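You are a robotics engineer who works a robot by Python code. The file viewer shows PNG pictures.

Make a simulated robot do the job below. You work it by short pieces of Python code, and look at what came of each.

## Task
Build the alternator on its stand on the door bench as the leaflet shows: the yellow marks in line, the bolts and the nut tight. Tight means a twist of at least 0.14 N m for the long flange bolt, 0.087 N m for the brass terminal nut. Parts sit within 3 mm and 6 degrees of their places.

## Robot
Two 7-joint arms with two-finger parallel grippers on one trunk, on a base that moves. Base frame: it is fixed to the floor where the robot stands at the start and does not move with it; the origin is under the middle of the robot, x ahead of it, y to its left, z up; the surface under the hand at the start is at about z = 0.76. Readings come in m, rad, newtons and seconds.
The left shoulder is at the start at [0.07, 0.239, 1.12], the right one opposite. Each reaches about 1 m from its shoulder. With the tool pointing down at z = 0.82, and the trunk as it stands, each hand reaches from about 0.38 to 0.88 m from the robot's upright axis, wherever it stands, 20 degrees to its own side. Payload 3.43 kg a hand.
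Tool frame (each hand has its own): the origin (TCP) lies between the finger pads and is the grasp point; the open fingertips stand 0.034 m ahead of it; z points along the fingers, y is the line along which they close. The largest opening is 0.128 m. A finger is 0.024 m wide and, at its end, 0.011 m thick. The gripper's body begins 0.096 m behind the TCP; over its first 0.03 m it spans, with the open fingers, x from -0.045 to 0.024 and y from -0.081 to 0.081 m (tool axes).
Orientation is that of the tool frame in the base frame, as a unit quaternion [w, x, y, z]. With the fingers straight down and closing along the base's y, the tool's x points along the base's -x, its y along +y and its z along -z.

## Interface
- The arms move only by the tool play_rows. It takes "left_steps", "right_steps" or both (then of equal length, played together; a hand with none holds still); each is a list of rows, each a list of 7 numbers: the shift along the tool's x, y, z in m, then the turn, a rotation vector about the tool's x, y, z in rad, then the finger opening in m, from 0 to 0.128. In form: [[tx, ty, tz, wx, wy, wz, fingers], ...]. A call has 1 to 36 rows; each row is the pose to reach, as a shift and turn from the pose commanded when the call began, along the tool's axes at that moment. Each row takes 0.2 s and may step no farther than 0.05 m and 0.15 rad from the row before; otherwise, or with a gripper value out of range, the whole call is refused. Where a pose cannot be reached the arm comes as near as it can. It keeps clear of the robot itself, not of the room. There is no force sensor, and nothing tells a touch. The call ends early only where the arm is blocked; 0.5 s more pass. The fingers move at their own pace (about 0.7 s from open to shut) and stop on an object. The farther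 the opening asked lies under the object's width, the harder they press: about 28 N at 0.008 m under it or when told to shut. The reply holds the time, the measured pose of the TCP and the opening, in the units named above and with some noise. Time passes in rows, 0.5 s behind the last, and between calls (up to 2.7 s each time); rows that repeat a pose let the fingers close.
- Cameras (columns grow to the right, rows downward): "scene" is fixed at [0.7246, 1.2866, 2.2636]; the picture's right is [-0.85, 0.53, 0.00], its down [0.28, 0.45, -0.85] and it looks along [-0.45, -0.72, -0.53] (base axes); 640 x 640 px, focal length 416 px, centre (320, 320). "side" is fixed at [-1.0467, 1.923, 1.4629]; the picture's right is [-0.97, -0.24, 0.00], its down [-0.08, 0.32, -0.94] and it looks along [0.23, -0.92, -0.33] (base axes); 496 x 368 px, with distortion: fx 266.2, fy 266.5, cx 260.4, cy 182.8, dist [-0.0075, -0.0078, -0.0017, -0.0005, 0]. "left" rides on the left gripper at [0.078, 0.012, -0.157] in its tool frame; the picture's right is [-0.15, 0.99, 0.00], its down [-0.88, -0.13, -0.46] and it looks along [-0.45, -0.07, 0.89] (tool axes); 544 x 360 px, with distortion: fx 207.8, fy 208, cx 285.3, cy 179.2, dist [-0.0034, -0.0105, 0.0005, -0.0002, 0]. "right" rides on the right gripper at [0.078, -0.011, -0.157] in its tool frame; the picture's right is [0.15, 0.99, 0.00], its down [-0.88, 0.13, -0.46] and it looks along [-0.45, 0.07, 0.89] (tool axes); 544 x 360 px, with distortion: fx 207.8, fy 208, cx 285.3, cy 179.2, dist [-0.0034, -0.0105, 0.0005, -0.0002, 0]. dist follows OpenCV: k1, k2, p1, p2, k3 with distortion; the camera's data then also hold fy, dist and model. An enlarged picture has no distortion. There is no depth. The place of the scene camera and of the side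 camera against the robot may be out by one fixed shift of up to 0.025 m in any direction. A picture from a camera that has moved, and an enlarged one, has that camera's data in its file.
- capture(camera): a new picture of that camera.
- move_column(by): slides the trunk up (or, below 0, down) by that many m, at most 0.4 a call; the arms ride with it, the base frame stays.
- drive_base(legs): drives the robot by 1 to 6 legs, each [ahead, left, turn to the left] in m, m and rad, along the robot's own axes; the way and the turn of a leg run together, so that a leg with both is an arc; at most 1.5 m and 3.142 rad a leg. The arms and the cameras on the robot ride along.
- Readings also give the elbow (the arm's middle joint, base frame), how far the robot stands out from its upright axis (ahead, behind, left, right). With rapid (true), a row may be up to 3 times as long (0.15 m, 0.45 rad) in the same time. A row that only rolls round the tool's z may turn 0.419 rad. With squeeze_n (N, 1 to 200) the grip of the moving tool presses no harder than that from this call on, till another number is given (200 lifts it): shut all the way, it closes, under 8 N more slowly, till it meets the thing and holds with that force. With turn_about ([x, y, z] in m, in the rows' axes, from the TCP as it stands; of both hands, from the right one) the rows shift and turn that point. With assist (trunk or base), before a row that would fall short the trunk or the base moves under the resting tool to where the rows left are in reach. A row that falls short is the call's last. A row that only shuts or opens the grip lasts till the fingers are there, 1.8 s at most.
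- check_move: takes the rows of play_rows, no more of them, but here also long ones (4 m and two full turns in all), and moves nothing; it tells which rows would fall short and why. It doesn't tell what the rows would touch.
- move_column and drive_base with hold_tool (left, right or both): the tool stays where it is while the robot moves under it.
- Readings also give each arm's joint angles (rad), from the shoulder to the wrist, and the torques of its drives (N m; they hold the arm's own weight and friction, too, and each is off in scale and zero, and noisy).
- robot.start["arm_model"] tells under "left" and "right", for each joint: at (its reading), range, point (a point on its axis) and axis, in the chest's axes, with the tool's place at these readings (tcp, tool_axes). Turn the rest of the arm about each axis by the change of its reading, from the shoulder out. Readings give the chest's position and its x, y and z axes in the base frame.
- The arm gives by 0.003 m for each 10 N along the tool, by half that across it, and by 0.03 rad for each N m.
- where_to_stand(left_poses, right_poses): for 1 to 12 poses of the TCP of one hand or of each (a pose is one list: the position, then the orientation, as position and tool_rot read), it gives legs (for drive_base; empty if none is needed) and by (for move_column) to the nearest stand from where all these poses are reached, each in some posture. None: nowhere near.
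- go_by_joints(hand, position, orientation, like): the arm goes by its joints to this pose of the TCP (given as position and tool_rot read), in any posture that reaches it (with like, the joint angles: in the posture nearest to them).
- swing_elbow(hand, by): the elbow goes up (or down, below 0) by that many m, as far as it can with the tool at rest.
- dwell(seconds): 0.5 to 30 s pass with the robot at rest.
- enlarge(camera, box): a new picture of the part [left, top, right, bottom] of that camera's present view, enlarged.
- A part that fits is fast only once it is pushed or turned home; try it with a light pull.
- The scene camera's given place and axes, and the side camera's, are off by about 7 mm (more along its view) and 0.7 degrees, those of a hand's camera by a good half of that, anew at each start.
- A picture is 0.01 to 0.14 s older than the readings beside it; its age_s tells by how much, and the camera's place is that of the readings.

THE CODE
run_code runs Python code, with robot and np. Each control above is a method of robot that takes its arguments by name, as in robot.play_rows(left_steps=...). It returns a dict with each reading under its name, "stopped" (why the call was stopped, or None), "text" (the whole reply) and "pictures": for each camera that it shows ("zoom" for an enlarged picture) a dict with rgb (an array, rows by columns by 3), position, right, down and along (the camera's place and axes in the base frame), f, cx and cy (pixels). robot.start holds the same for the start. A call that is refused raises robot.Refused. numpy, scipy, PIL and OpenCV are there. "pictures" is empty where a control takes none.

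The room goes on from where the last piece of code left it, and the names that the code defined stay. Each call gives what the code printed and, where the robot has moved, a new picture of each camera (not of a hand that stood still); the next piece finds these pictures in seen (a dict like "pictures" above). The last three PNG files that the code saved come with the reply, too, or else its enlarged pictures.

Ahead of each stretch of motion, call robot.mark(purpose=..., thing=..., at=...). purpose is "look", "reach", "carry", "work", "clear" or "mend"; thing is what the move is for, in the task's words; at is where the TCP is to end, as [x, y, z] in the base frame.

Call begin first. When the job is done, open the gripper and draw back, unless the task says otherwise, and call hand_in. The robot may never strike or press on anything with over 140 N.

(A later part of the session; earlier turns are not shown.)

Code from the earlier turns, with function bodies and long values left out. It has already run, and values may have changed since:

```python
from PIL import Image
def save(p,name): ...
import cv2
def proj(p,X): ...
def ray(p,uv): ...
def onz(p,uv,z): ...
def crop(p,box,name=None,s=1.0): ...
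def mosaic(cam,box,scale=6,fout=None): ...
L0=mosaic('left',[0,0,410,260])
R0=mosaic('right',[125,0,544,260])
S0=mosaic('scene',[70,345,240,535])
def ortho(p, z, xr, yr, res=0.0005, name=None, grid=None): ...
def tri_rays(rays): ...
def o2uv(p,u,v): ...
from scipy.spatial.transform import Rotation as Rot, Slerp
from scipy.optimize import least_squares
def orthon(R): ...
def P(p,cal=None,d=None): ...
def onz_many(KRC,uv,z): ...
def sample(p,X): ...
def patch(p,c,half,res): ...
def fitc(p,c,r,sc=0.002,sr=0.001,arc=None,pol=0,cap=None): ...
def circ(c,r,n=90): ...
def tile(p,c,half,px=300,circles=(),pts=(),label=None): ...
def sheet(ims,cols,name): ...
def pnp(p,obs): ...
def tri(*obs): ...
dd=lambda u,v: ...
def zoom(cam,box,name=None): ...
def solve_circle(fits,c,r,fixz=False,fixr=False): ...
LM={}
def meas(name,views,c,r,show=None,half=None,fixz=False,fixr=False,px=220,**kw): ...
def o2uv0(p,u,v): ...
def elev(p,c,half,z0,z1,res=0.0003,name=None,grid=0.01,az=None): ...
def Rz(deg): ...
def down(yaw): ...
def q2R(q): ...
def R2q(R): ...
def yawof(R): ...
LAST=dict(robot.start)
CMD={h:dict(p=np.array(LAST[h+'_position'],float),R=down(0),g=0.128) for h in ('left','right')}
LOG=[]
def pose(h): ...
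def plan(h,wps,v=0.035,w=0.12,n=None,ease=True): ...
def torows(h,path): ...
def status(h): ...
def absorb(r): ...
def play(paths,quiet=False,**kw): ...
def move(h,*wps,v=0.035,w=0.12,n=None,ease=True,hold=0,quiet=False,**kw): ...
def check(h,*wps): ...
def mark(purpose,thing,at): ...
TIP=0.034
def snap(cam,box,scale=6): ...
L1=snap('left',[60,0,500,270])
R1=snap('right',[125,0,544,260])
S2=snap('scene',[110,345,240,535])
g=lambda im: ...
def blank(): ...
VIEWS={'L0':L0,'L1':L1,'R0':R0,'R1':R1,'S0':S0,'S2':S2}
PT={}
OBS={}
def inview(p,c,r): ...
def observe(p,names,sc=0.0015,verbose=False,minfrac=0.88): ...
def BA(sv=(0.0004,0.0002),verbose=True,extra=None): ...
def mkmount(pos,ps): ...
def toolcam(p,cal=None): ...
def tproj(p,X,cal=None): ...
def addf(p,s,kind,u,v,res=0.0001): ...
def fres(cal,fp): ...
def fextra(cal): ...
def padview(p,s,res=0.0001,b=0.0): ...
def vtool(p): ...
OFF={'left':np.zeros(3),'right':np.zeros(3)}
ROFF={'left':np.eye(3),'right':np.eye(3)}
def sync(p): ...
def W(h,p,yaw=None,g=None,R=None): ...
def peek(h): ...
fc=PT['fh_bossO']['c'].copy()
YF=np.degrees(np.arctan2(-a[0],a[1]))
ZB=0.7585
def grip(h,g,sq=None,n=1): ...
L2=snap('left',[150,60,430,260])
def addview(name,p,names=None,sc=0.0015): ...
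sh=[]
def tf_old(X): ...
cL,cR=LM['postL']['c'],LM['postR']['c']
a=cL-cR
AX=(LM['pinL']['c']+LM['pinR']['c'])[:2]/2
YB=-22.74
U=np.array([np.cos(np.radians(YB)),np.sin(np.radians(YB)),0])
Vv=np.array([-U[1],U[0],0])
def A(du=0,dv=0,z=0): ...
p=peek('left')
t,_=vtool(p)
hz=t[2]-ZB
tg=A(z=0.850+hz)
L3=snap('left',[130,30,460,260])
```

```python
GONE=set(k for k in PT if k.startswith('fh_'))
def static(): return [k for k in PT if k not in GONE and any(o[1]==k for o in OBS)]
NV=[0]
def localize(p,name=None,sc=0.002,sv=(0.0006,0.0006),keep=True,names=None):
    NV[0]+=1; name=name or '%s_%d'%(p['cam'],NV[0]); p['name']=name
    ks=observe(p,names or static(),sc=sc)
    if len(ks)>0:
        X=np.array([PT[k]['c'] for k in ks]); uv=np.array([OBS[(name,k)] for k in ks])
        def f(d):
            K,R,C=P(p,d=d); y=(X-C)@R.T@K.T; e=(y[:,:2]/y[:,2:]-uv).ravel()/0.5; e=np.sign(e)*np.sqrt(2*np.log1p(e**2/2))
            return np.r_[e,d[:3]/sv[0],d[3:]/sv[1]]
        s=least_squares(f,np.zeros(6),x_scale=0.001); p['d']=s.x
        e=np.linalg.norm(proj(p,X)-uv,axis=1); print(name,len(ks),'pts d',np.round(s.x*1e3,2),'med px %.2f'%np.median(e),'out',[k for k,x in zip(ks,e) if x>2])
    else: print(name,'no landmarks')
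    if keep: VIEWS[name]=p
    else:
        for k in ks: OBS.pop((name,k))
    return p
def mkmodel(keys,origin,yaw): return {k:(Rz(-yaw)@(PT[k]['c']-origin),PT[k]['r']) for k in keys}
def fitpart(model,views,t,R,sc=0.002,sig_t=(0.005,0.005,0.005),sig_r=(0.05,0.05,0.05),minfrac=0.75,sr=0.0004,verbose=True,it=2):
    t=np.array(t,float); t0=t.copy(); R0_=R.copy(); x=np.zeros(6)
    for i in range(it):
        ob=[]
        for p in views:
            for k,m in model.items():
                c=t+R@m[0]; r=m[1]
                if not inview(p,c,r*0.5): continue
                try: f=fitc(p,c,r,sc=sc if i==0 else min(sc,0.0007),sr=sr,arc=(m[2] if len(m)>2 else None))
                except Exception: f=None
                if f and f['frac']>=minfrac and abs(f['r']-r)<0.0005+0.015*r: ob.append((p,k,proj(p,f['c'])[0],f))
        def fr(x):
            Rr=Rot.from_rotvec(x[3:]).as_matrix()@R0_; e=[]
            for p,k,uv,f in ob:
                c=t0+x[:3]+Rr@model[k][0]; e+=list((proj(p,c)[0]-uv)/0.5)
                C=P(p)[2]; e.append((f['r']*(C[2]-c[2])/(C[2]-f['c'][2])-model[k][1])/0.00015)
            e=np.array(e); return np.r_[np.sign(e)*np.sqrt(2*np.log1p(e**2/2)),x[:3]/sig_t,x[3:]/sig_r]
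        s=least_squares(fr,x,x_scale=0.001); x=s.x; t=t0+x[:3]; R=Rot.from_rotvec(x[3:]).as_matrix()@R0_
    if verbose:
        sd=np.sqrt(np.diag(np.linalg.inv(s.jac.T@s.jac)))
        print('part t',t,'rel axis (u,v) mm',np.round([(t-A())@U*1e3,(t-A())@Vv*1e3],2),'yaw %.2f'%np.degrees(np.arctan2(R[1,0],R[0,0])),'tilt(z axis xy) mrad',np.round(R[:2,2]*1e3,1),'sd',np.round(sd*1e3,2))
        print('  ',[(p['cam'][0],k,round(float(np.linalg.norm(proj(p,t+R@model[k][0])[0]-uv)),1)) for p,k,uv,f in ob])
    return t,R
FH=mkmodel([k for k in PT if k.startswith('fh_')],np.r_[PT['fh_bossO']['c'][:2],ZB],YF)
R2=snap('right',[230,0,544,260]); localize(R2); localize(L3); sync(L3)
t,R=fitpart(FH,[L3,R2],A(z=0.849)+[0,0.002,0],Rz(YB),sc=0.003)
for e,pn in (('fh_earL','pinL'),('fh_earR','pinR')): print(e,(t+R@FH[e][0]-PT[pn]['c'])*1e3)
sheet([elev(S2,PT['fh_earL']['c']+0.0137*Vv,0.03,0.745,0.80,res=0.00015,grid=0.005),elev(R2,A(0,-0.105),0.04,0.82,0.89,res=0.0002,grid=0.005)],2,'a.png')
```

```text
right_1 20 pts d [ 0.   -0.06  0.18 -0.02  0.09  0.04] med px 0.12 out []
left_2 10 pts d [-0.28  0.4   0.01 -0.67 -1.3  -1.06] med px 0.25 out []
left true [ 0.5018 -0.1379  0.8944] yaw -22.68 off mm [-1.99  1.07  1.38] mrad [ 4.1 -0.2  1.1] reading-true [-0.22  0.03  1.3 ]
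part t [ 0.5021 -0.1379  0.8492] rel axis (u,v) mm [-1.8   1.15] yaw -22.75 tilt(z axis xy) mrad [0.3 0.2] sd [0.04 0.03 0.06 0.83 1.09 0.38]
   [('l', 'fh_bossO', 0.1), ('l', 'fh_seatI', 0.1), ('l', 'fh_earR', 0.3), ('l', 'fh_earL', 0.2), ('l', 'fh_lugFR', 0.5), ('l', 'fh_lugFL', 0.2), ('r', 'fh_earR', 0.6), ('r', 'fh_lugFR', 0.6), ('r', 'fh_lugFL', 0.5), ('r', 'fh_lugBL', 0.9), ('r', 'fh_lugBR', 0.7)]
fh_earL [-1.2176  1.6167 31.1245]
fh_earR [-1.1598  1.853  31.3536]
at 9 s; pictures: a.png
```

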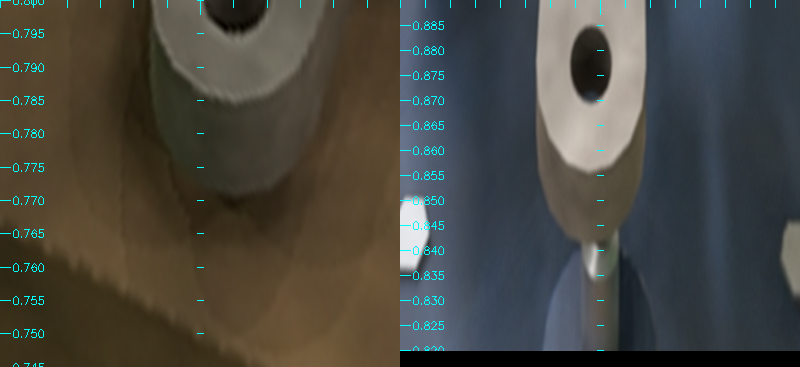

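```python
def rel(h,d,yaw=0,g=None):
    c=CMD[h]; return (c['p']+np.array(d,float),Rz(yaw)@c['R'],g)
def true(h): return CMD[h]['p']+OFF[h]
d=A(z=t[2])-t
mark('carry','front housing',true('left')+d+[0,0,-0.0445])
move('left',rel('left',d+[0,0,-0.011]),rel('left',d+[0,0,-0.0445]),v=0.005)
L4=snap('left',[130,30,460,260]); R3=snap('right',[230,0,544,260]); localize(L4); localize(R3,keep=False); sync(L4)
t,R=fitpart(FH,[L4,R3],A(z=0.8052),Rz(YB),sc=0.003)
sheet([tile(R3,A(z=0.835),0.125,500),elev(snap('side',[110,135,192,190]),A(),0.13,0.75,0.88,res=0.0004)],2,'a.png')
```

```text
left p [ 0.5043 -0.1405  0.8525] yaw -22.7 err mm [-0.7  0.3  4. ] mrad [4.3 1.2 0.1] g 0.0614 
   q [ 1.52 -0.02 -1.6   1.64 -1.62  1.55 -1.88] tau [28.79, -0.79, 11.25, -0.2, -0.13, -0.1, 0.01] elbow [0.4985, 0.1996, 1.0976]
left_3 1 pts d [-0.07  0.19  0.12 -0.6  -0.42  0.3 ] med px 9.17 out ['regholeR']
right_4 24 pts d [-0.03 -0.06  0.04 -0.03  0.08  0.  ] med px 0.12 out []
left true [ 0.5046 -0.1404  0.8527] yaw -22.66 off mm [-0.46  0.35  4.16] mrad [ 2.6 -2.1  1.4] reading-true [-0.27 -0.1  -0.17]
part t [ 0.5037 -0.1397  0.8065] rel axis (u,v) mm [0.4  0.13] yaw -22.71 tilt(z axis xy) mrad [ 2.3 -2.1] sd [0.11 0.1  0.12 1.97 2.18 1.02]
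   [('l', 'fh_bossO', 10.1), ('l', 'fh_seatI', 9.9), ('l', 'fh_lugFR', 11.2), ('l', 'fh_lugFL', 11.8), ('r', 'fh_lugFR', 0.4), ('r', 'fh_lugFL', 1.5), ('r', 'fh_lugBL', 0.3), ('r', 'fh_lugBR', 0.3)]
at 12 s; pictures: scene, left, side, a.png
```

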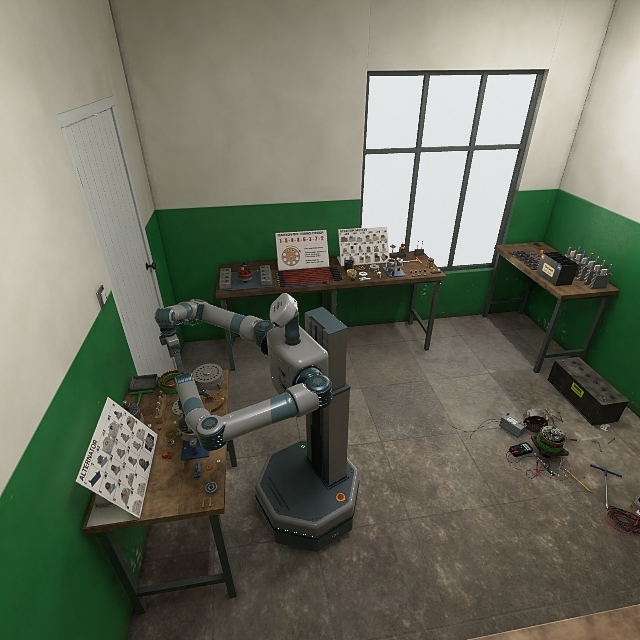

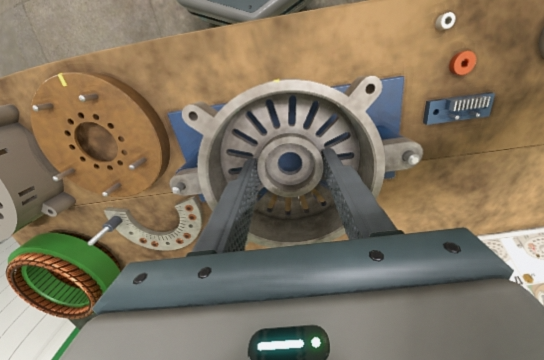

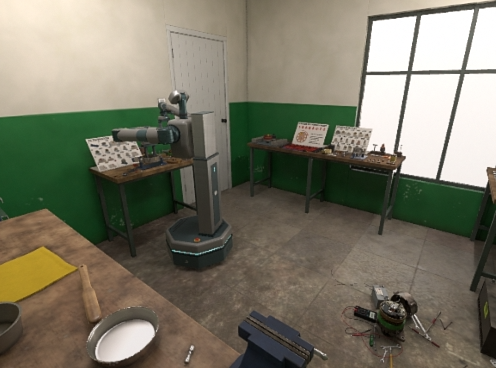

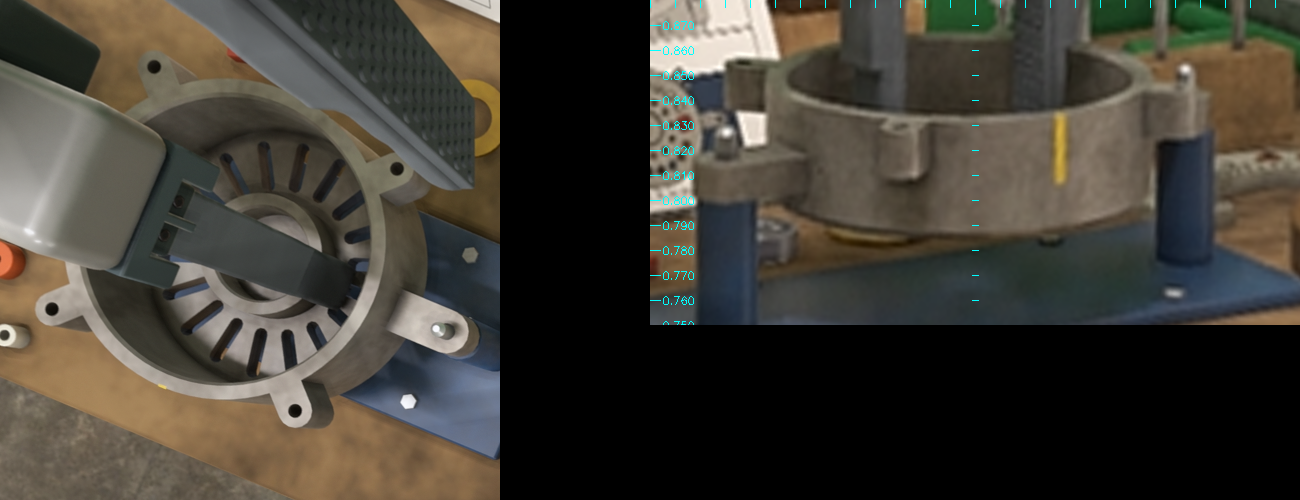

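```python
def localize(p,name=None,sc=0.004,sv=(0.001,0.001),keep=True,names=None,quiet=False):
    NV[0]+=1; name=name or p.get('name') or '%s_%d'%(p['cam'],NV[0]); p['name']=name
    for k in [o for o in OBS if o[0]==name]: OBS.pop(k)
    if p['cam'] in('scene','side'): VIEWS[name]=p; return p
    p['d']=np.zeros(6); ks=[]
    for s_ in (sc,0.001):
        ks=observe(p,names or static(),sc=s_)
        if not ks: break
        X=np.array([PT[k]['c'] for k in ks]); uv=np.array([OBS[(name,k)] for k in ks])
        def f(d,rob):
            K,R,C=P(p,d=d); y=(X-C)@R.T@K.T; e=(y[:,:2]/y[:,2:]-uv).ravel()/rob; e=np.sign(e)*np.sqrt(2*np.log1p(e**2/2))*(rob/0.5)**0.5
            return np.r_[e,d[:3]/sv[0],d[3:]/sv[1]]
        x=p['d']
        for rob in (5,1.5,0.5): x=least_squares(f,x,x_scale=0.001,args=(rob,)).x
        p['d']=x; e=np.linalg.norm(proj(p,X)-uv,axis=1)
    if ks:
        if not quiet: print(name,len(ks),'pts d',np.round(p['d']*1e3,2),'med px %.2f'%np.median(e),'out',[k for k,x in zip(ks,e) if x>2])
        for k,x in zip(ks,e):
            if x>3 or not keep: OBS.pop((name,k))
    else: print(name,'NO landmarks')
    if keep: VIEWS[name]=p
    return p
localize(L4); localize(L3); SV=(0.0006,0.0008); BA(sv=SV,extra=fextra); localize(R3,keep=False); sync(L4)
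AX=(PT['pinL']['c']+PT['pinR']['c'])[:2]/2; print(AX,PT['pinL']['c'],PT['washerI']['c'])
FH=mkmodel([k for k in PT if k.startswith('fh_')],np.r_[PT['fh_bossO']['c'][:2],ZB],YF)
t,R=fitpart(FH,[L4,R3],A(z=0.8052),Rz(YB),sc=0.002)
sheet([elev(R3,A(0,-0.105),0.025,0.79,0.85,res=0.00012,grid=0.005),elev(snap('scene',[150,420,230,490]),A(0,0.105),0.025,0.79,0.85,res=0.00012,grid=0.005)],2,'a.png')
```

```text
left_3 4 pts d [-1.43 -0.09 -0.5  -0.35 -2.02  0.93] med px 0.27 out []
left_2 10 pts d [-0.2   0.51  0.04 -0.63 -1.34 -1.07] med px 0.25 out []
left [ 1.11  1.73  2.41 -4.6  -2.13  2.16] +- [1.18 0.91 0.8  0.19 0.29 0.57]
right [ 2.18  2.07  1.28  0.14 -3.83 -2.13] +- [1.25 1.07 0.98 0.23 0.31 0.58]
scene [13.24  0.32 -2.58  1.65  9.41 -0.35] +- [0.98 1.14 1.33 2.51 2.27 2.44]
L0 38 med px 0.13 [ 0.03 -0.27 -0.   -0.02 -0.75 -0.27] []
L1 11 med px 0.06 [ 0.21  0.1  -0.09  0.6   0.67  0.36] []
R0 32 med px 0.05 [ 0.07  0.01 -0.09  0.23  0.6  -0.15] []
R1 31 med px 0.07 [ 0.04  0.02 -0.08  0.18  0.64 -0.08] []
S0 26 med px 0.07 [0. 0. 0. 0. 0. 0.] []
S2 28 med px 0.08 [0. 0. 0. 0. 0. 0.] []
L2 6 med px 0.05 [ 0.17  0.01  0.58 -0.76  1.1   0.35] []
right_1 20 med px 0.07 [ 0.11 -0.06  0.11  0.13  0.59 -0.1 ] []
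left_3 4 med px 0.10 [-0.57 -0.13 -0.41 -0.27 -1.57  1.11] []
left_2 10 med px 0.09 [-0.05  0.18 -0.05 -0.62 -0.8  -0.97] []
right_4 24 pts d [ 0.16  0.02  0.    0.17  0.54 -0.14] med px 0.08 out []
left true [ 0.5041 -0.1397  0.8514] yaw -22.68 off mm [-0.89  1.07  2.88] mrad [ 3.3 -1.9  1.1] reading-true [ 0.16 -0.81  1.11]
[ 0.5039 -0.1399] [ 0.5445 -0.043   0.8446] [ 0.6046 -0.2198  0.7613]
part t [ 0.5046 -0.1397  0.806 ] rel axis (u,v) mm [0.56 0.46] yaw -22.77 tilt(z axis xy) mrad [-0.5 -0.5] sd [0.05 0.05 0.08 1.68 1.27 0.59]
   [('l', 'fh_bossO', 0.0), ('l', 'fh_seatI', 0.1), ('l', 'fh_lugFR', 0.3), ('l', 'fh_lugFL', 0.9), ('r', 'fh_lugFR', 0.4), ('r', 'fh_lugFL', 0.3), ('r', 'fh_lugBL', 0.5), ('r', 'fh_lugBR', 0.7)]
at 12 s; pictures: a.png
```

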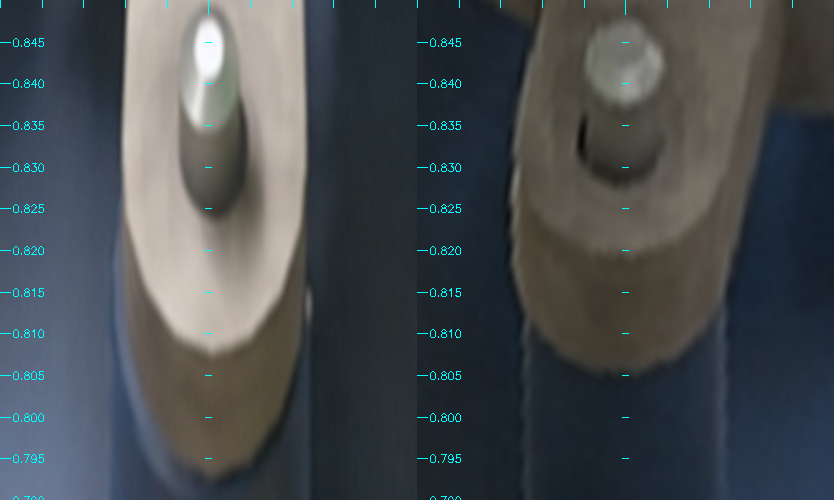

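```python
def planez(pa,pb,c,half=0.02,z0=0.7585,res=0.0003):
    def hp(p,z):
        im,n=patch(p,[c[0],c[1],z],half,res); g=np.log(im.mean(-1)+5); g=cv2.GaussianBlur(g,(0,0),1.2)-cv2.GaussianBlur(g,(0,0),8); return g
    zs=z0+np.arange(-8,9)*0.0004; s=[]
    for z in zs:
        a,b=hp(pa,z),hp(pb,z); s.append((a*b).sum()/np.sqrt((a*a).sum()*(b*b).sum()))
    s=np.array(s); i=int(np.clip(s.argmax(),2,len(s)-3)); q=np.polyfit(zs[i-2:i+3]-z0,s[i-2:i+3],2); return round(z0-q[1]/2/q[0],5),round(s.max(),2)
for c in ([0.44,-0.04],[0.39,-0.17],[0.55,-0.28+0.0],[0.49,0.11],[0.61,-0.30],[0.46,-0.35],[0.67,-0.45]): print(c,planez(L0,R0,c,0.012))
print({k:PT[k]['c'] for k in ('washerI','bigbearS','smallbearI','sp1O','sp2O','sp3O','orangeI','nutI','plateI')})
meas('washerO',[L0,L1,S0],PT['washerI']['c'],0.0233,sc=0.0005,sr=0.0005)
meas('bigbearO',[L0,R0,S0],PT['bigbearS']['c'],0.0234,sc=0.0005,sr=0.0005)
sh=[tile(L4,A(z=0.806+0.0215),0.035,500,[(t+[0,0,0.0215],0.0238),(t+[0,0,0.0083],0.0238)]),elev(L1,PT['washerI']['c'],0.03,0.735,0.785,res=0.00012,grid=0.005)]
sheet(sh,2,'a.png')
```

```text
[0.44, -0.04] (np.float64(0.75867), np.float32(0.96))
[0.39, -0.17] (np.float64(0.75837), np.float32(0.99))
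[0.55, -0.28] (np.float64(0.7584), np.float32(0.79))
[0.49, 0.11] (np.float64(0.75878), np.float32(0.96))
[0.61, -0.3] (np.float64(0.75993), np.float32(0.59))
[0.46, -0.35] (np.float64(0.7595), np.float32(0.49))
[0.67, -0.45] (np.float64(0.75834), np.float32(0.97))
{'washerI': array([ 0.6046, -0.2198,  0.7613]), 'bigbearS': array([0.545 , 0.1642, 0.773 ]), 'smallbearI': array([ 0.6249, -0.1624,  0.769 ]), 'sp1O': array([0.4729, 0.0527, 0.7677]), 'sp2O': array([ 0.5702, -0.2755,  0.7674]), 'sp3O': array([ 0.677 , -0.3198,  0.7674]), 'orangeI': array([0.5186, 0.0601, 0.7661]), 'nutI': array([ 0.648 , -0.4034,  0.7651]), 'plateI': array([ 0.3822, -0.322 ,  0.7792])}
washerO    [ 0.6046 -0.2198  0.7612] r=23.22 (0.11 -0.04 r23.30 f0.9) (-0.04 0.00 r23.19 f0.9) (0.13 0.14 r23.22 f0.9)
bigbearO   [0.545  0.1643 0.7726] r=23.21 (0.03 -0.17 r23.19 f0.9) (0.11 0.32 r23.01 f0.6) (-0.09 0.28 r23.46 f1.0)
at 12 s; pictures: a.png
```

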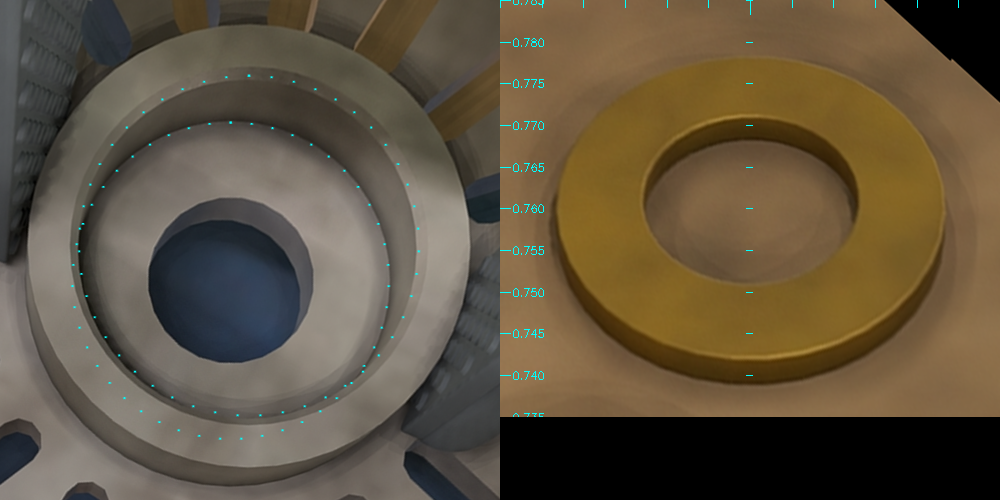

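```python
ZB=0.7584
c=true('left'); wc=PT['washerI']['c']
OFF['left']=np.array([-0.0009,0.0009,0.0018])
mark('clear','front housing',[c[0],c[1],0.915])
pa=plan('left',[rel('left',[0,0,0.0015],g=0.074)],n=2,ease=False); play({'left':pa},quiet=True)
mark('reach','yellow washer',[wc[0],wc[1],ZB+0.001+TIP])
move('left',W('left',[c[0],c[1],0.895]),W('left',[c[0]+0.035,c[1]-0.028,0.915],g=0.066),W('left',[wc[0]-0.006,wc[1]+0.004,0.895],g=0.056),W('left',[wc[0],wc[1],ZB+0.018+TIP],YB,0.054),v=0.03)
def look(h,box=None,keep=True,**kw):
    p=snap(h,box or [100,0,460,240]); localize(p,keep=keep,**kw); sync(p); return p
L5=look('left'); R4=look('right',[230,0,544,260],keep=False)
t,R=fitpart(FH,[L5,R4],A(z=0.806),Rz(YB),sc=0.002)
crop(L5,[0,0,4000,4000],'a.png',0.45);
```

```text
left p [ 0.6042 -0.2195  0.8091] yaw -22.7 err mm [-1.3  1.2  0.5] mrad [-1.6  2.4  0.1] g 0.0541 
   q [ 1.47 -0.27 -1.63  1.   -1.64  1.49 -2.26] tau [28.01, -2.45, 7.79, 0.49, -0.11, -0.02, 0.04] elbow [0.4713, 0.0929, 1.0809]
left_8 5 pts d [-0.23 -0.96  0.44  0.73 -1.02  0.08] med px 0.52 out []
left true [ 0.6048 -0.22    0.8094] yaw -22.78 off mm [-0.67  0.66  0.83] mrad [-1.5 -1.5 -0.6] reading-true [-0.63  0.52 -0.33]
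right_9 26 pts d [ 0.29  0.02  0.06  0.23  0.5  -0.22] med px 0.09 out []
right true [ 0.4819 -0.3866  1.0445] yaw 0.00 off mm [ 0.19  0.08 -0.1 ] mrad [2.5 2.  0. ] reading-true [-0.19 -0.28  0.3 ]
part t [ 0.5046 -0.1397  0.806 ] rel axis (u,v) mm [0.6  0.42] yaw -22.80 tilt(z axis xy) mrad [-0.8 -1.3] sd [0.1  0.06 0.09 1.54 1.76 0.68]
   [('l', 'fh_lugBR', 0.3), ('r', 'fh_bossO', 0.3), ('r', 'fh_seatI', 0.0), ('r', 'fh_earR', 0.4), ('r', 'fh_lugFR', 0.3), ('r', 'fh_lugFL', 0.1), ('r', 'fh_lugBL', 0.1), ('r', 'fh_lugBR', 0.5)]
at 15 s; pictures: scene, left, side, a.png
```

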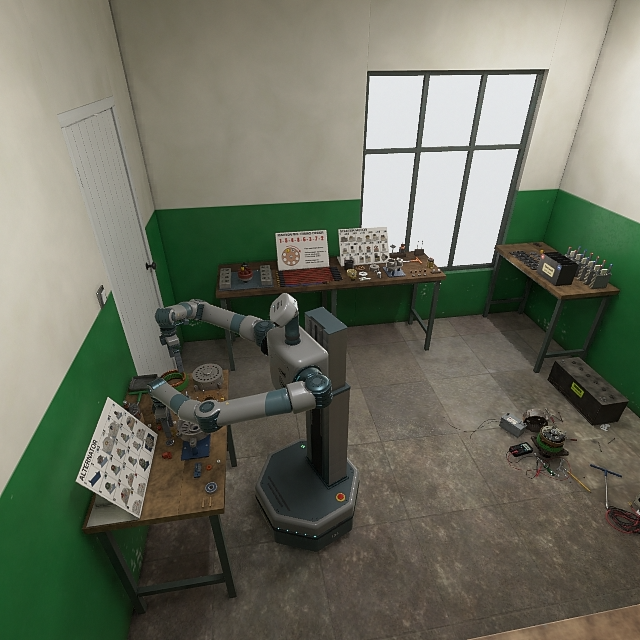

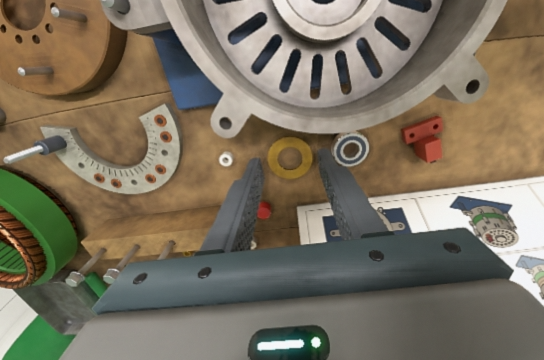

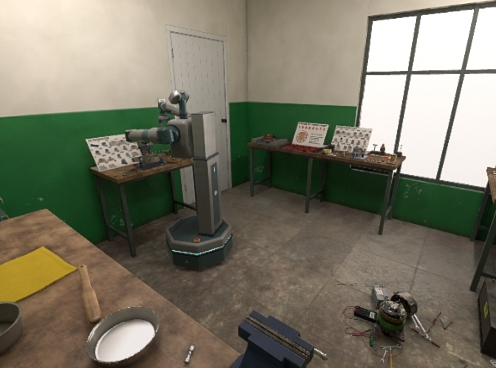

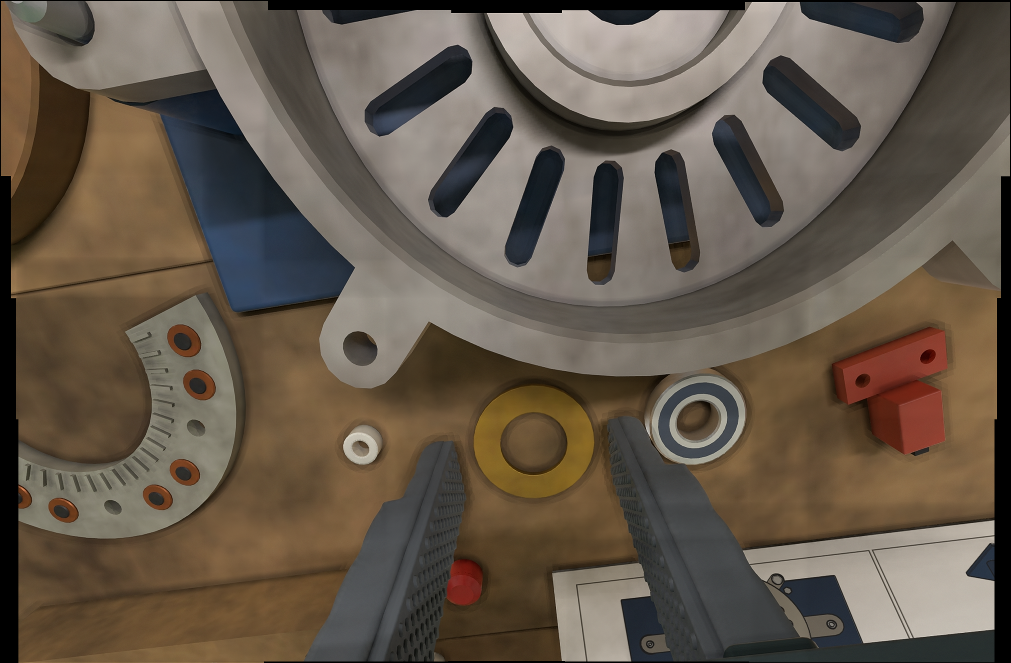

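```python
HT,HR=t.copy(),R.copy(); AX=HT[:2].copy(); Z0=0.806
for k in ('lugFR','lugFL','lugBL','lugBR','bossO','seatI'):
    PT['A_'+k]=dict(c=HT+HR@FH['fh_'+k][0],r=FH['fh_'+k][1])
VIEWS[R4['name']]=R4; observe(R4,static(),sc=0.001)
for p in (L4,L5,R4): print(observe(p,[k for k in PT if k.startswith('A_')],sc=0.001))
tg=np.array([wc[0],wc[1],ZB+0.0008+TIP])
move('left',W('left',tg),v=0.006)
L6=look('left',[150,60,430,240])
```

```text
['A_lugFR', 'A_lugFL', 'A_bossO', 'A_seatI']
['A_lugBR']
['A_lugFR', 'A_lugFL', 'A_lugBL', 'A_lugBR', 'A_seatI']
left p [ 0.6029 -0.2196  0.7941] yaw -22.7 err mm [-2.4  0.8  1.7] mrad [0.  0.  0.1] g 0.0541 
   q [ 1.45 -0.27 -1.65  1.   -1.65  1.47 -2.26] tau [27.75, -3.4, 7.65, 0.42, -0.04, -0.17, 0.1] elbow [0.472, 0.0944, 1.0663]
left_10 5 pts d [ 0.28 -0.62 -1.31  1.04 -0.82  0.84] med px 0.34 out []
left true [ 0.6042 -0.2194  0.7939] yaw -22.73 off mm [-1.04  1.08  1.48] mrad [-2.  -1.2  0.2] reading-true [-1.33 -0.24  0.25]
at 17 s; pictures: scene, left, side, 386_zoom.png, 387_zoom.png, 388_zoom.png
```

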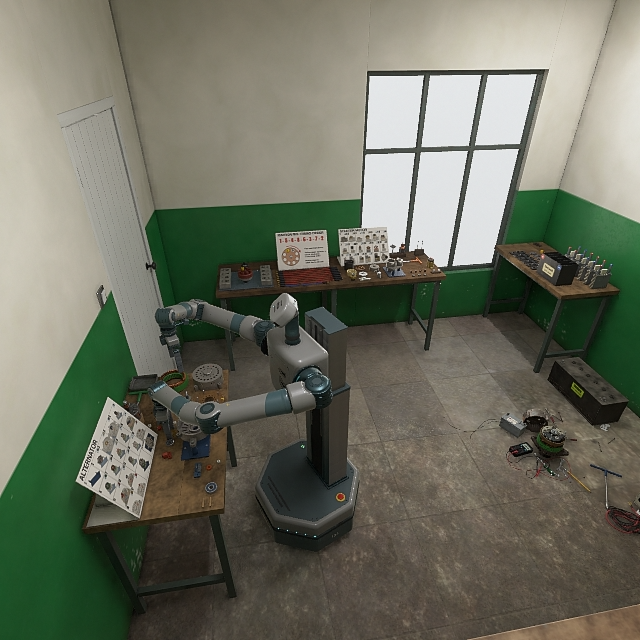

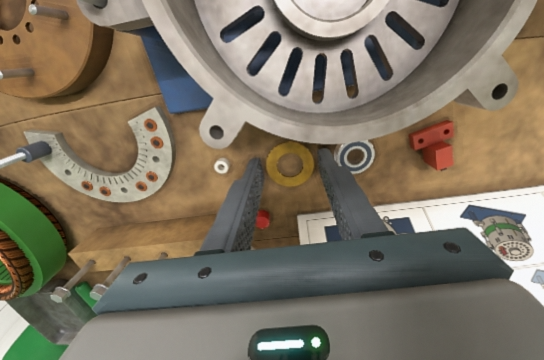

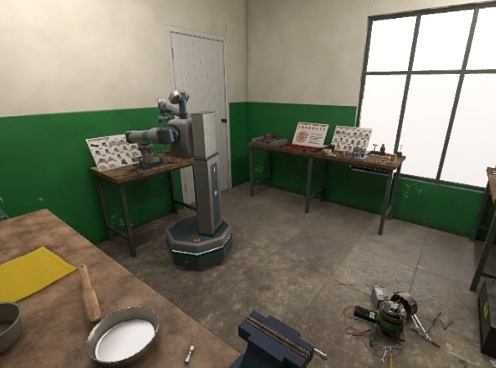

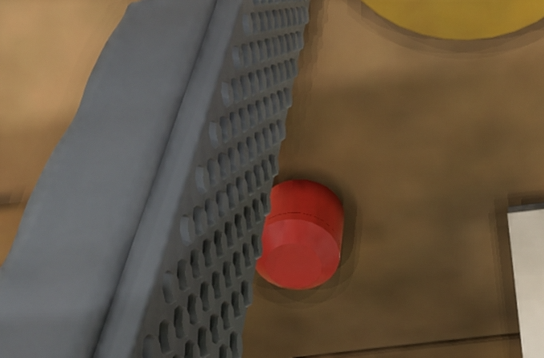

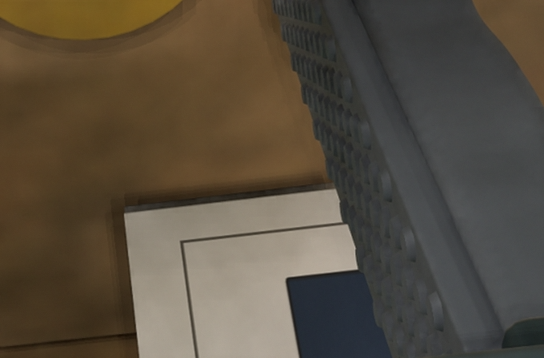

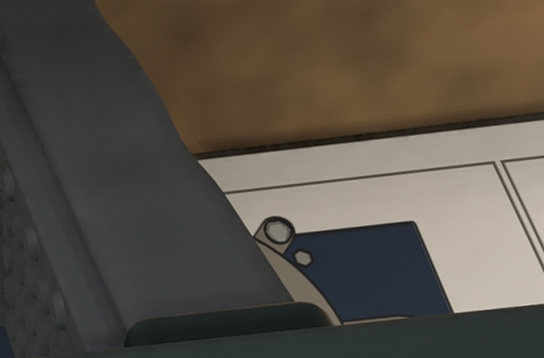

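```python
_snap=snap
def snap(cam,box,scale=6):
    q=_snap(cam,box,scale); Image.fromarray(np.zeros((8,8,3),np.uint8)).save('a.png'); return q
play({'left':[rel('left',[0.0002,-0.0002,-0.0008],g=0.050)]},quiet=True)
grip('left',0.0,sq=10)
c=true('left'); GONE.add('washerI')
tg=A(z=Z0+0.0215+0.012+TIP)
mark('carry','yellow washer',tg)
move('left',W('left',[c[0],c[1],0.87]),W('left',[c[0]-0.02,c[1]+0.016,0.902]),W('left',A(0.015,-0.005,0.90)),W('left',tg,YB),v=0.03)
L7=look('left'); R5=look('right',[230,0,544,260],keep=False)
WM={'I':(np.zeros(3),0.0129),'O':(np.zeros(3),0.0232)}
t,R=fitpart(WM,[L7,R5],true('left')+[0,0,-TIP+0.002],np.eye(3),sc=0.002,sig_r=(1e-3,)*3,minfrac=0.6)
sheet([tile(L7,t,0.045,450,[(t,0.0232),(t,0.0129),(A(z=Z0+0.0215),0.025)]),tile(R5,t,0.045,450,[(t,0.0232),(t,0.0129),(A(z=Z0+0.0215),0.025)])],2,'a.png')
```

```text
left opening 0.0461 t 18.1
left p [ 0.5035 -0.1397  0.8757] yaw -22.7 err mm [-2.2  1.1  3.7] mrad [2.8 3.5 0.1] g 0.0180 
   q [ 1.56 -0.02 -1.58  1.64 -1.58  1.56 -1.88] tau [27.03, -1.73, 9.58, 0.19, -0.03, 0.0, 0.02] elbow [0.4976, 0.201, 1.116]
left_11 18 pts d [-0.93 -0.85  0.   -0.07  0.02 -0.62] med px 1.02 out ['ph0', 'ph1', 'ph11', 'A_lugFR']
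left true [ 0.5046 -0.1403  0.8742] yaw -22.72 off mm [-1.07  0.5   2.23] mrad [ 2.5 -1.3  0.4] reading-true [-1.09  0.62  1.45]
right_12 29 pts d [ 0.37  0.09 -0.05  0.25  0.43 -0.14] med px 0.10 out []
right true [ 0.482  -0.3865  1.0445] yaw -0.00 off mm [ 0.25  0.18 -0.12] mrad [ 2.5  2.1 -0. ] reading-true [-0.25 -0.28  0.32]
part t [ 0.5046 -0.1403  0.8422] rel axis (u,v) mm [ 0.2  -0.55] yaw 0.00 tilt(z axis xy) mrad [0. 0.] sd [5. 5. 5. 1. 1. 1.]
   []
at 21 s; pictures: scene, left, side, a.png
```

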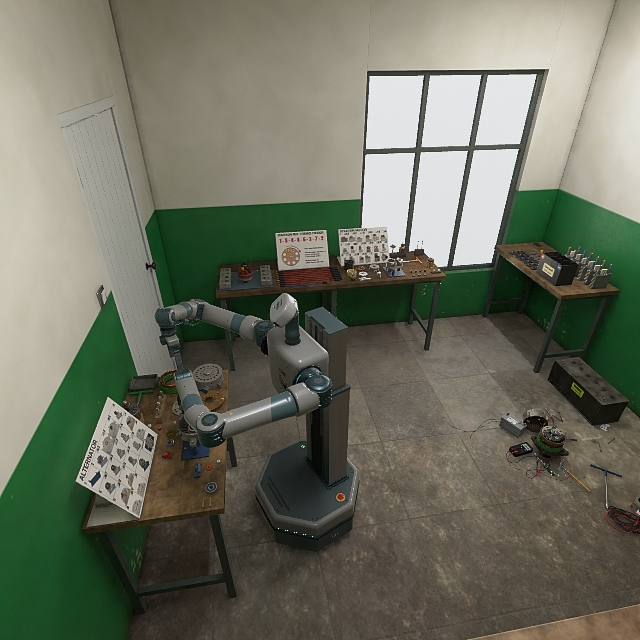

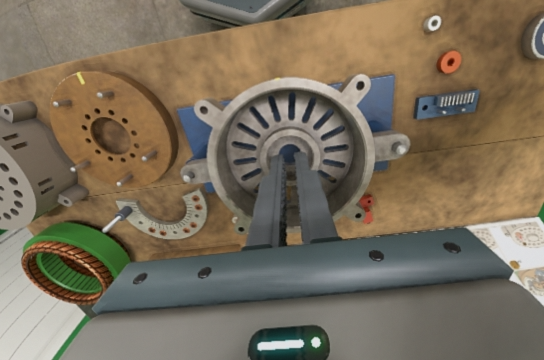

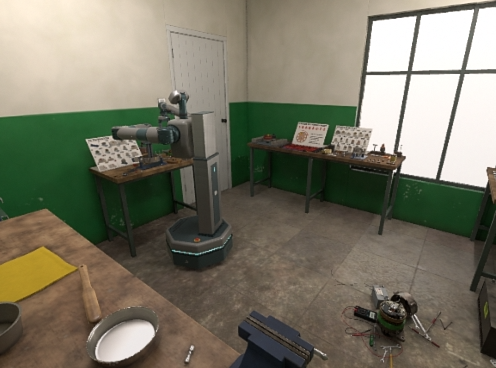

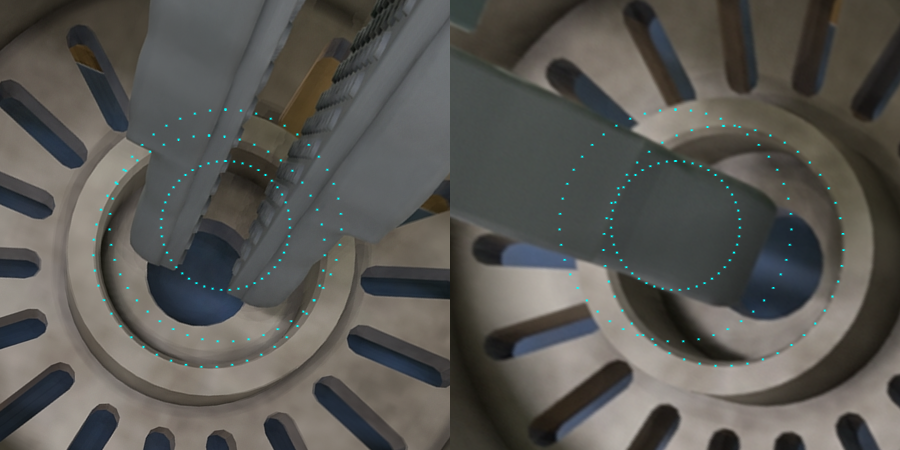

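```python
S3=snap('scene',[110,365,240,520])
a=ortho(R5,0.7613,(0.40,0.75),(-0.40,0.05),0.0006,None,0.05); b=ortho(S3,0.7613,(0.40,0.75),(-0.40,0.05),0.0006,None,0.05)
sheet([a,b],2,'a.png')
for l in LOG[-3:]: print(l['text'][:140].replace('\n',' | '))
```

```text
t: 17.2 | left_position: [0.6032, -0.22, 0.7939] | left_tool_rot: [-0.001, 0.197, 0.98, 0.0] | left_gripper_width: 0.0502 | left_joint angles: [1.44
t: 18.1 | left_position: [0.6032, -0.2199, 0.794] | left_tool_rot: [-0.002, 0.197, 0.98, 0.001] | left_gripper_width: 0.0461 | left_joint angles: [1
t: 20.7 | left_position: [0.5035, -0.1397, 0.8757] | left_tool_rot: [-0.002, 0.197, 0.98, 0.001] | left_gripper_width: 0.018 | left_joint angles: [1
at 21 s; pictures: a.png
```

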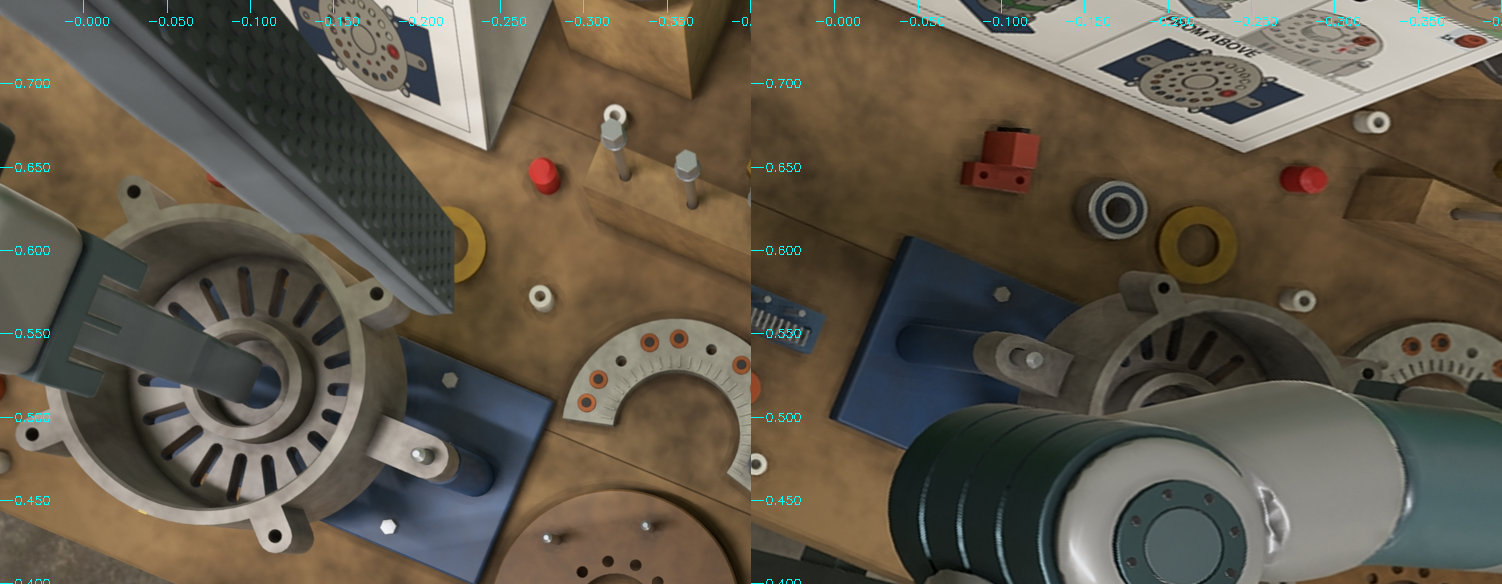

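```python
VIEWS[R5['name']]=R5; observe(R5,static(),sc=0.001); S3['name']='S3'; VIEWS['S3']=S3; print(observe(S3,static(),sc=0.001))
for p in (L5,L6,L7): print(observe(p,static(),sc=0.0015))
BA(sv=SV,extra=fextra)
for p in (L5,L6,L7): sync(p)
print({k:PT[k]['c'] for k in PT if k.startswith('A_')},PT['pinL']['c'],PT['pinR']['c'])
meas('washerI',[R5,S3],PT['washerI']['c'],0.0129,sc=0.002,sr=0.0003,fixz=True)
meas('washerO',[R5,S3],PT['washerI']['c'],0.0232,sc=0.002,sr=0.0003,fixz=True); print(PT['washerI']['c'])
print(planez(L0,R0,[0.39,-0.17],0.012),planez(L0,R0,[0.44,-0.04],0.012))
blank()
```

```text
['bigbearS', 'smallbearI', 'orangeI', 'sp1O', 'sp2O', 'sp3O', 'sp1I', 'sp2I', 'sp3I', 'nutI', 'regholeL', 'rect_h2', 'ph0', 'ph3', 'ph4', 'ph5', 'ph6', 'ph7', 'ph8', 'ph9', 'ph10', 'ph11', 'A_lugBL', 'A_lugBR']
['smallbearI', 'sp2O', 'rect_h1', 'rect_h2', 'A_lugBR']
['smallbearI', 'sp2O', 'rect_h1', 'A_lugBR']
['orangeI', 'sp1O', 'sp1I', 'regholeR', 'rect_h1', 'rect_h2', 'rect_h3', 'ph0', 'ph1', 'ph3', 'ph4', 'ph5', 'ph11', 'pinL', 'A_lugFR', 'A_lugFL', 'A_lugBL', 'A_lugBR']
left [ 1.03  1.91  2.59 -4.57 -2.12  2.21] +- [1.08 0.83 0.76 0.17 0.27 0.56]
right [ 3.24  2.86  1.62  0.28 -3.96 -2.24] +- [1.05 0.94 0.9  0.2  0.29 0.57]
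scene [12.43  0.47 -2.89  1.68 11.08 -0.04] +- [0.87 1.04 1.14 2.29 2.04 2.15]
L0 38 med px 0.17 [ 0.22 -0.1   0.03 -0.24 -0.68 -0.26] []
L1 11 med px 0.07 [ 0.36  0.27 -0.09  0.38  0.86  0.44] []
R0 32 med px 0.07 [-0.08 -0.04 -0.11  0.15  0.44 -0.2 ] []
R1 31 med px 0.09 [-0.08 -0.03 -0.1   0.1   0.47 -0.14] []
S0 26 med px 0.09 [0. 0. 0. 0. 0. 0.] []
S2 28 med px 0.10 [0. 0. 0. 0. 0. 0.] []
L2 6 med px 0.06 [ 0.22  0.1   0.57 -1.02  1.31  0.42] []
right_1 20 med px 0.06 [ 0.06 -0.04  0.06  0.08  0.38 -0.17] []
left_3 7 med px 0.20 [-0.58 -0.01 -0.16 -0.56 -1.27  1.04] []
left_2 10 med px 0.20 [ 0.21  0.32  0.05 -0.83 -0.59 -0.99] []
left_8 6 med px 0.09 [-0.44 -0.14  0.38  0.57 -0.68  0.2 ] []
right_9 31 med px 0.08 [ 0.21 -0.01  0.08  0.16  0.32 -0.31] []
left_10 5 med px 0.10 [ 0.13 -0.11 -0.81  0.82 -0.53  1.01] []
left_11 18 med px 0.44 [-0.35 -0.35  0.18 -0.14  0.14 -0.56] ['ph0', 'ph1']
right_12 29 med px 0.08 [ 0.18  0.1  -0.03  0.18  0.32 -0.25] []
S3 24 med px 0.12 [0. 0. 0. 0. 0. 0.] []
left true [ 0.605  -0.2204  0.8095] yaw -22.80 off mm [-0.55  0.24  0.86] mrad [-2.  -0.9 -1. ] reading-true [-0.76  0.94 -0.36]
left true [ 0.6043 -0.2198  0.7938] yaw -22.72 off mm [-0.93  0.65  1.44] mrad [-2.5 -0.7  0.4] reading-true [-1.44  0.19  0.29]
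left true [ 0.5047 -0.1406  0.8743] yaw -22.72 off mm [-0.97  0.25  2.27] mrad [ 1.8 -1.6  0.3] reading-true [-1.19  0.87  1.41]
{'A_lugFR': array([ 0.4226, -0.1737,  0.8524]), 'A_lugFL': array([ 0.4711, -0.0581,  0.8523]), 'A_lugBL': array([ 0.5867, -0.1065,  0.8526]), 'A_lugBR': array([ 0.5381, -0.222 ,  0.8525]), 'A_bossO': array([ 0.5046, -0.1398,  0.8274]), 'A_seatI': array([ 0.5046, -0.1401,  0.8145])} [ 0.5445 -0.0434  0.8447] [ 0.4633 -0.2371  0.8444]
washerI    [ 0.6033 -0.2182  0.7615] r=12.77 (0.02 0.06 r12.80 f0.5) (-0.10 -0.18 r12.72 f1.0)
washerO    [ 0.6032 -0.2182  0.7615] r=23.28 (0.02 0.01 r23.28 f0.6) (-0.06 -0.06 r23.32 f0.9)
[ 0.6046 -0.2201  0.7615]
(np.float64(0.75845), np.float32(0.99)) (np.float64(0.75865), np.float32(0.96))
at 21 s; pictures: a.png
```

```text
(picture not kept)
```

```python
AX=np.array([0.5046,-0.1399]); ZB=0.7585
wc=LM['washerO']['c'].copy(); c=true('left'); OFF['left']=np.array([-0.0009,0.0006,0.0015])
tg=np.array([wc[0],wc[1],ZB-0.0007+TIP])
mark('mend','yellow washer',tg)
move('left',W('left',[c[0]+0.005,c[1]-0.004,0.898],g=0.03),W('left',[c[0]+0.045,c[1]-0.036,0.912],g=0.05),W('left',[wc[0]-0.006,wc[1]+0.004,0.893],g=0.054),W('left',[wc[0],wc[1],0.815]),W('left',tg+[0,0,0.006]),W('left',tg),v=0.03,squeeze_n=20)
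L8=look('left',[150,60,430,240])
t,R=fitpart(WM,[L8],wc,np.eye(3),sig_r=(1e-3,)*3,sig_t=(0.005,0.005,0.0002)); print(t-vtool(L8)[0])
```

```text
left p [ 0.6015 -0.2188  0.7939] yaw -22.7 err mm [-2.6 -0.   3.6] mrad [0.8 3.9 0.1] g 0.0539 
   q [ 1.45 -0.27 -1.66  1.   -1.64  1.46 -2.26] tau [27.02, -2.49, 7.22, 0.17, -0.02, -0.05, 0.02] elbow [0.4718, 0.0932, 1.072]
left_13 3 pts d [-0.46  1.51  0.11 -1.11  0.13 -0.19] med px 0.20 out []
left true [ 0.6029 -0.219   0.7936] yaw -22.75 off mm [-1.23 -0.19  3.27] mrad [-0.6 -0.4 -0.1] reading-true [-1.4   0.18  0.33]
part t [ 0.6032 -0.2181  0.7615] rel axis (u,v) mm [121.2  -34.03] yaw 0.00 tilt(z axis xy) mrad [0. 0.] sd [0.1  0.07 0.2  1.   1.   1.  ]
   [('l', 'I', 0.1), ('l', 'O', 0.1)]
[ 0.0003  0.0009 -0.0321]
at 24 s; pictures: scene, left, side, a.png
```

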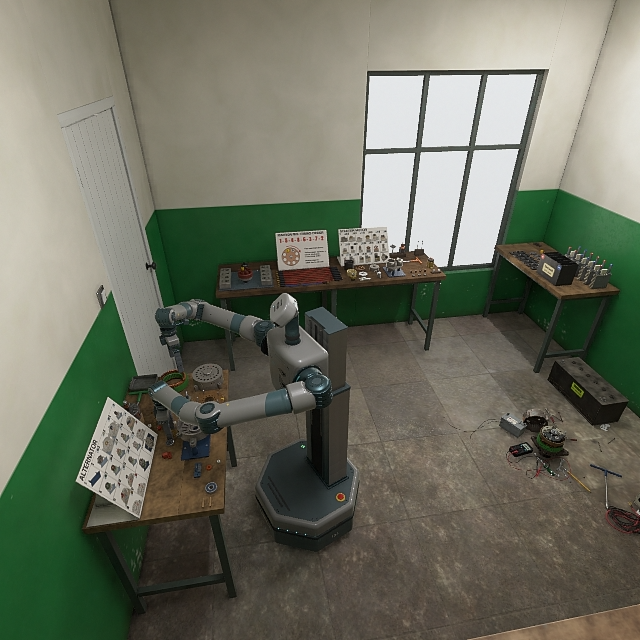

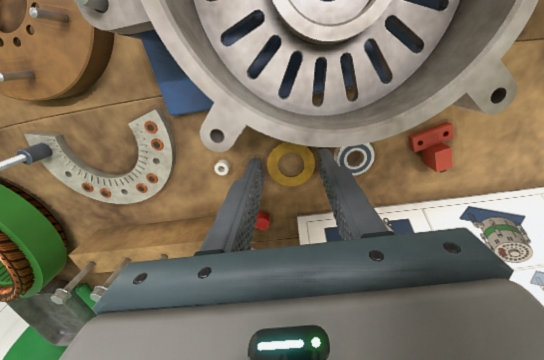

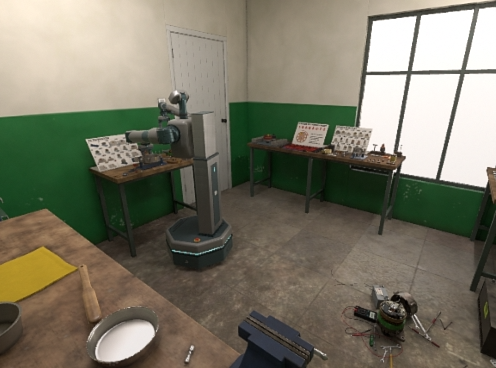

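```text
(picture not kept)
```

```python
grip('left',0.0,sq=20,n=1)
p=look('left',[220,110,360,220],names=['smallbearI','sp2O','A_lugBR'],keep=False)
t,R=fitpart(WM,[p],wc,np.eye(3),sig_r=(1e-3,)*3,minfrac=0.6); print('in hand',t-vtool(p)[0])
mark('mend','yellow washer',true('left')+[0,0,0.012])
move('left',rel('left',[0,0,0.015]),n=5)
p2=look('left',[190,100,380,220],keep=False)
t,R=fitpart(WM,[p2],t+[0,0,0.012],np.eye(3),sig_r=(1e-3,)*3,minfrac=0.6); print('in hand',t-vtool(p2)[0])
sheet([p['rgb'][:600,:800],p2['rgb'][50:650,150:950]],2,'a.png')
```

```text
left opening 0.0447 t 24.3
left_14 NO landmarks
left true [ 0.6037 -0.2175  0.7934] yaw -22.74 off mm [-0.45  1.3   3.13] mrad [-0.4 -3.1 -0. ] reading-true [-2.19 -0.91  0.47]
part t [ 0.6034 -0.2172  0.7624] rel axis (u,v) mm [120.98 -33.14] yaw 0.00 tilt(z axis xy) mrad [0. 0.] sd [0.39 0.22 1.02 1.   1.   1.  ]
   [('l', 'I', 0.2), ('l', 'O', 0.2)]
in hand [-0.0003  0.0003 -0.031 ]
left p [ 0.6021 -0.2187  0.8073] yaw -22.7 err mm [-2.   0.1  2. ] mrad [0.8 3.9 0.1] g 0.0443 
   q [ 1.47 -0.26 -1.64  1.02 -1.63  1.48 -2.26] tau [29.01, -3.23, 8.29, -0.02, 0.16, 0.12, 0.09] elbow [0.4723, 0.097, 1.079]
left_15 3 pts d [-0.79  0.37  0.53 -0.1  -1.07  0.49] med px 0.20 out []
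left true [ 0.6033 -0.2187  0.807 ] yaw -22.77 off mm [-0.79  0.13  1.7 ] mrad [-0.6 -1.5 -0.6] reading-true [-1.25 -0.05  0.3 ]
part t [ 0.6031 -0.2185  0.7756] rel axis (u,v) mm [121.22 -34.38] yaw 0.00 tilt(z axis xy) mrad [0. 0.] sd [0.39 0.22 1.02 1.   1.   1.  ]
   [('l', 'I', 0.2), ('l', 'O', 0.2)]
in hand [-0.0002  0.0002 -0.0314]
at 26 s; pictures: scene, left, side, a.png
```

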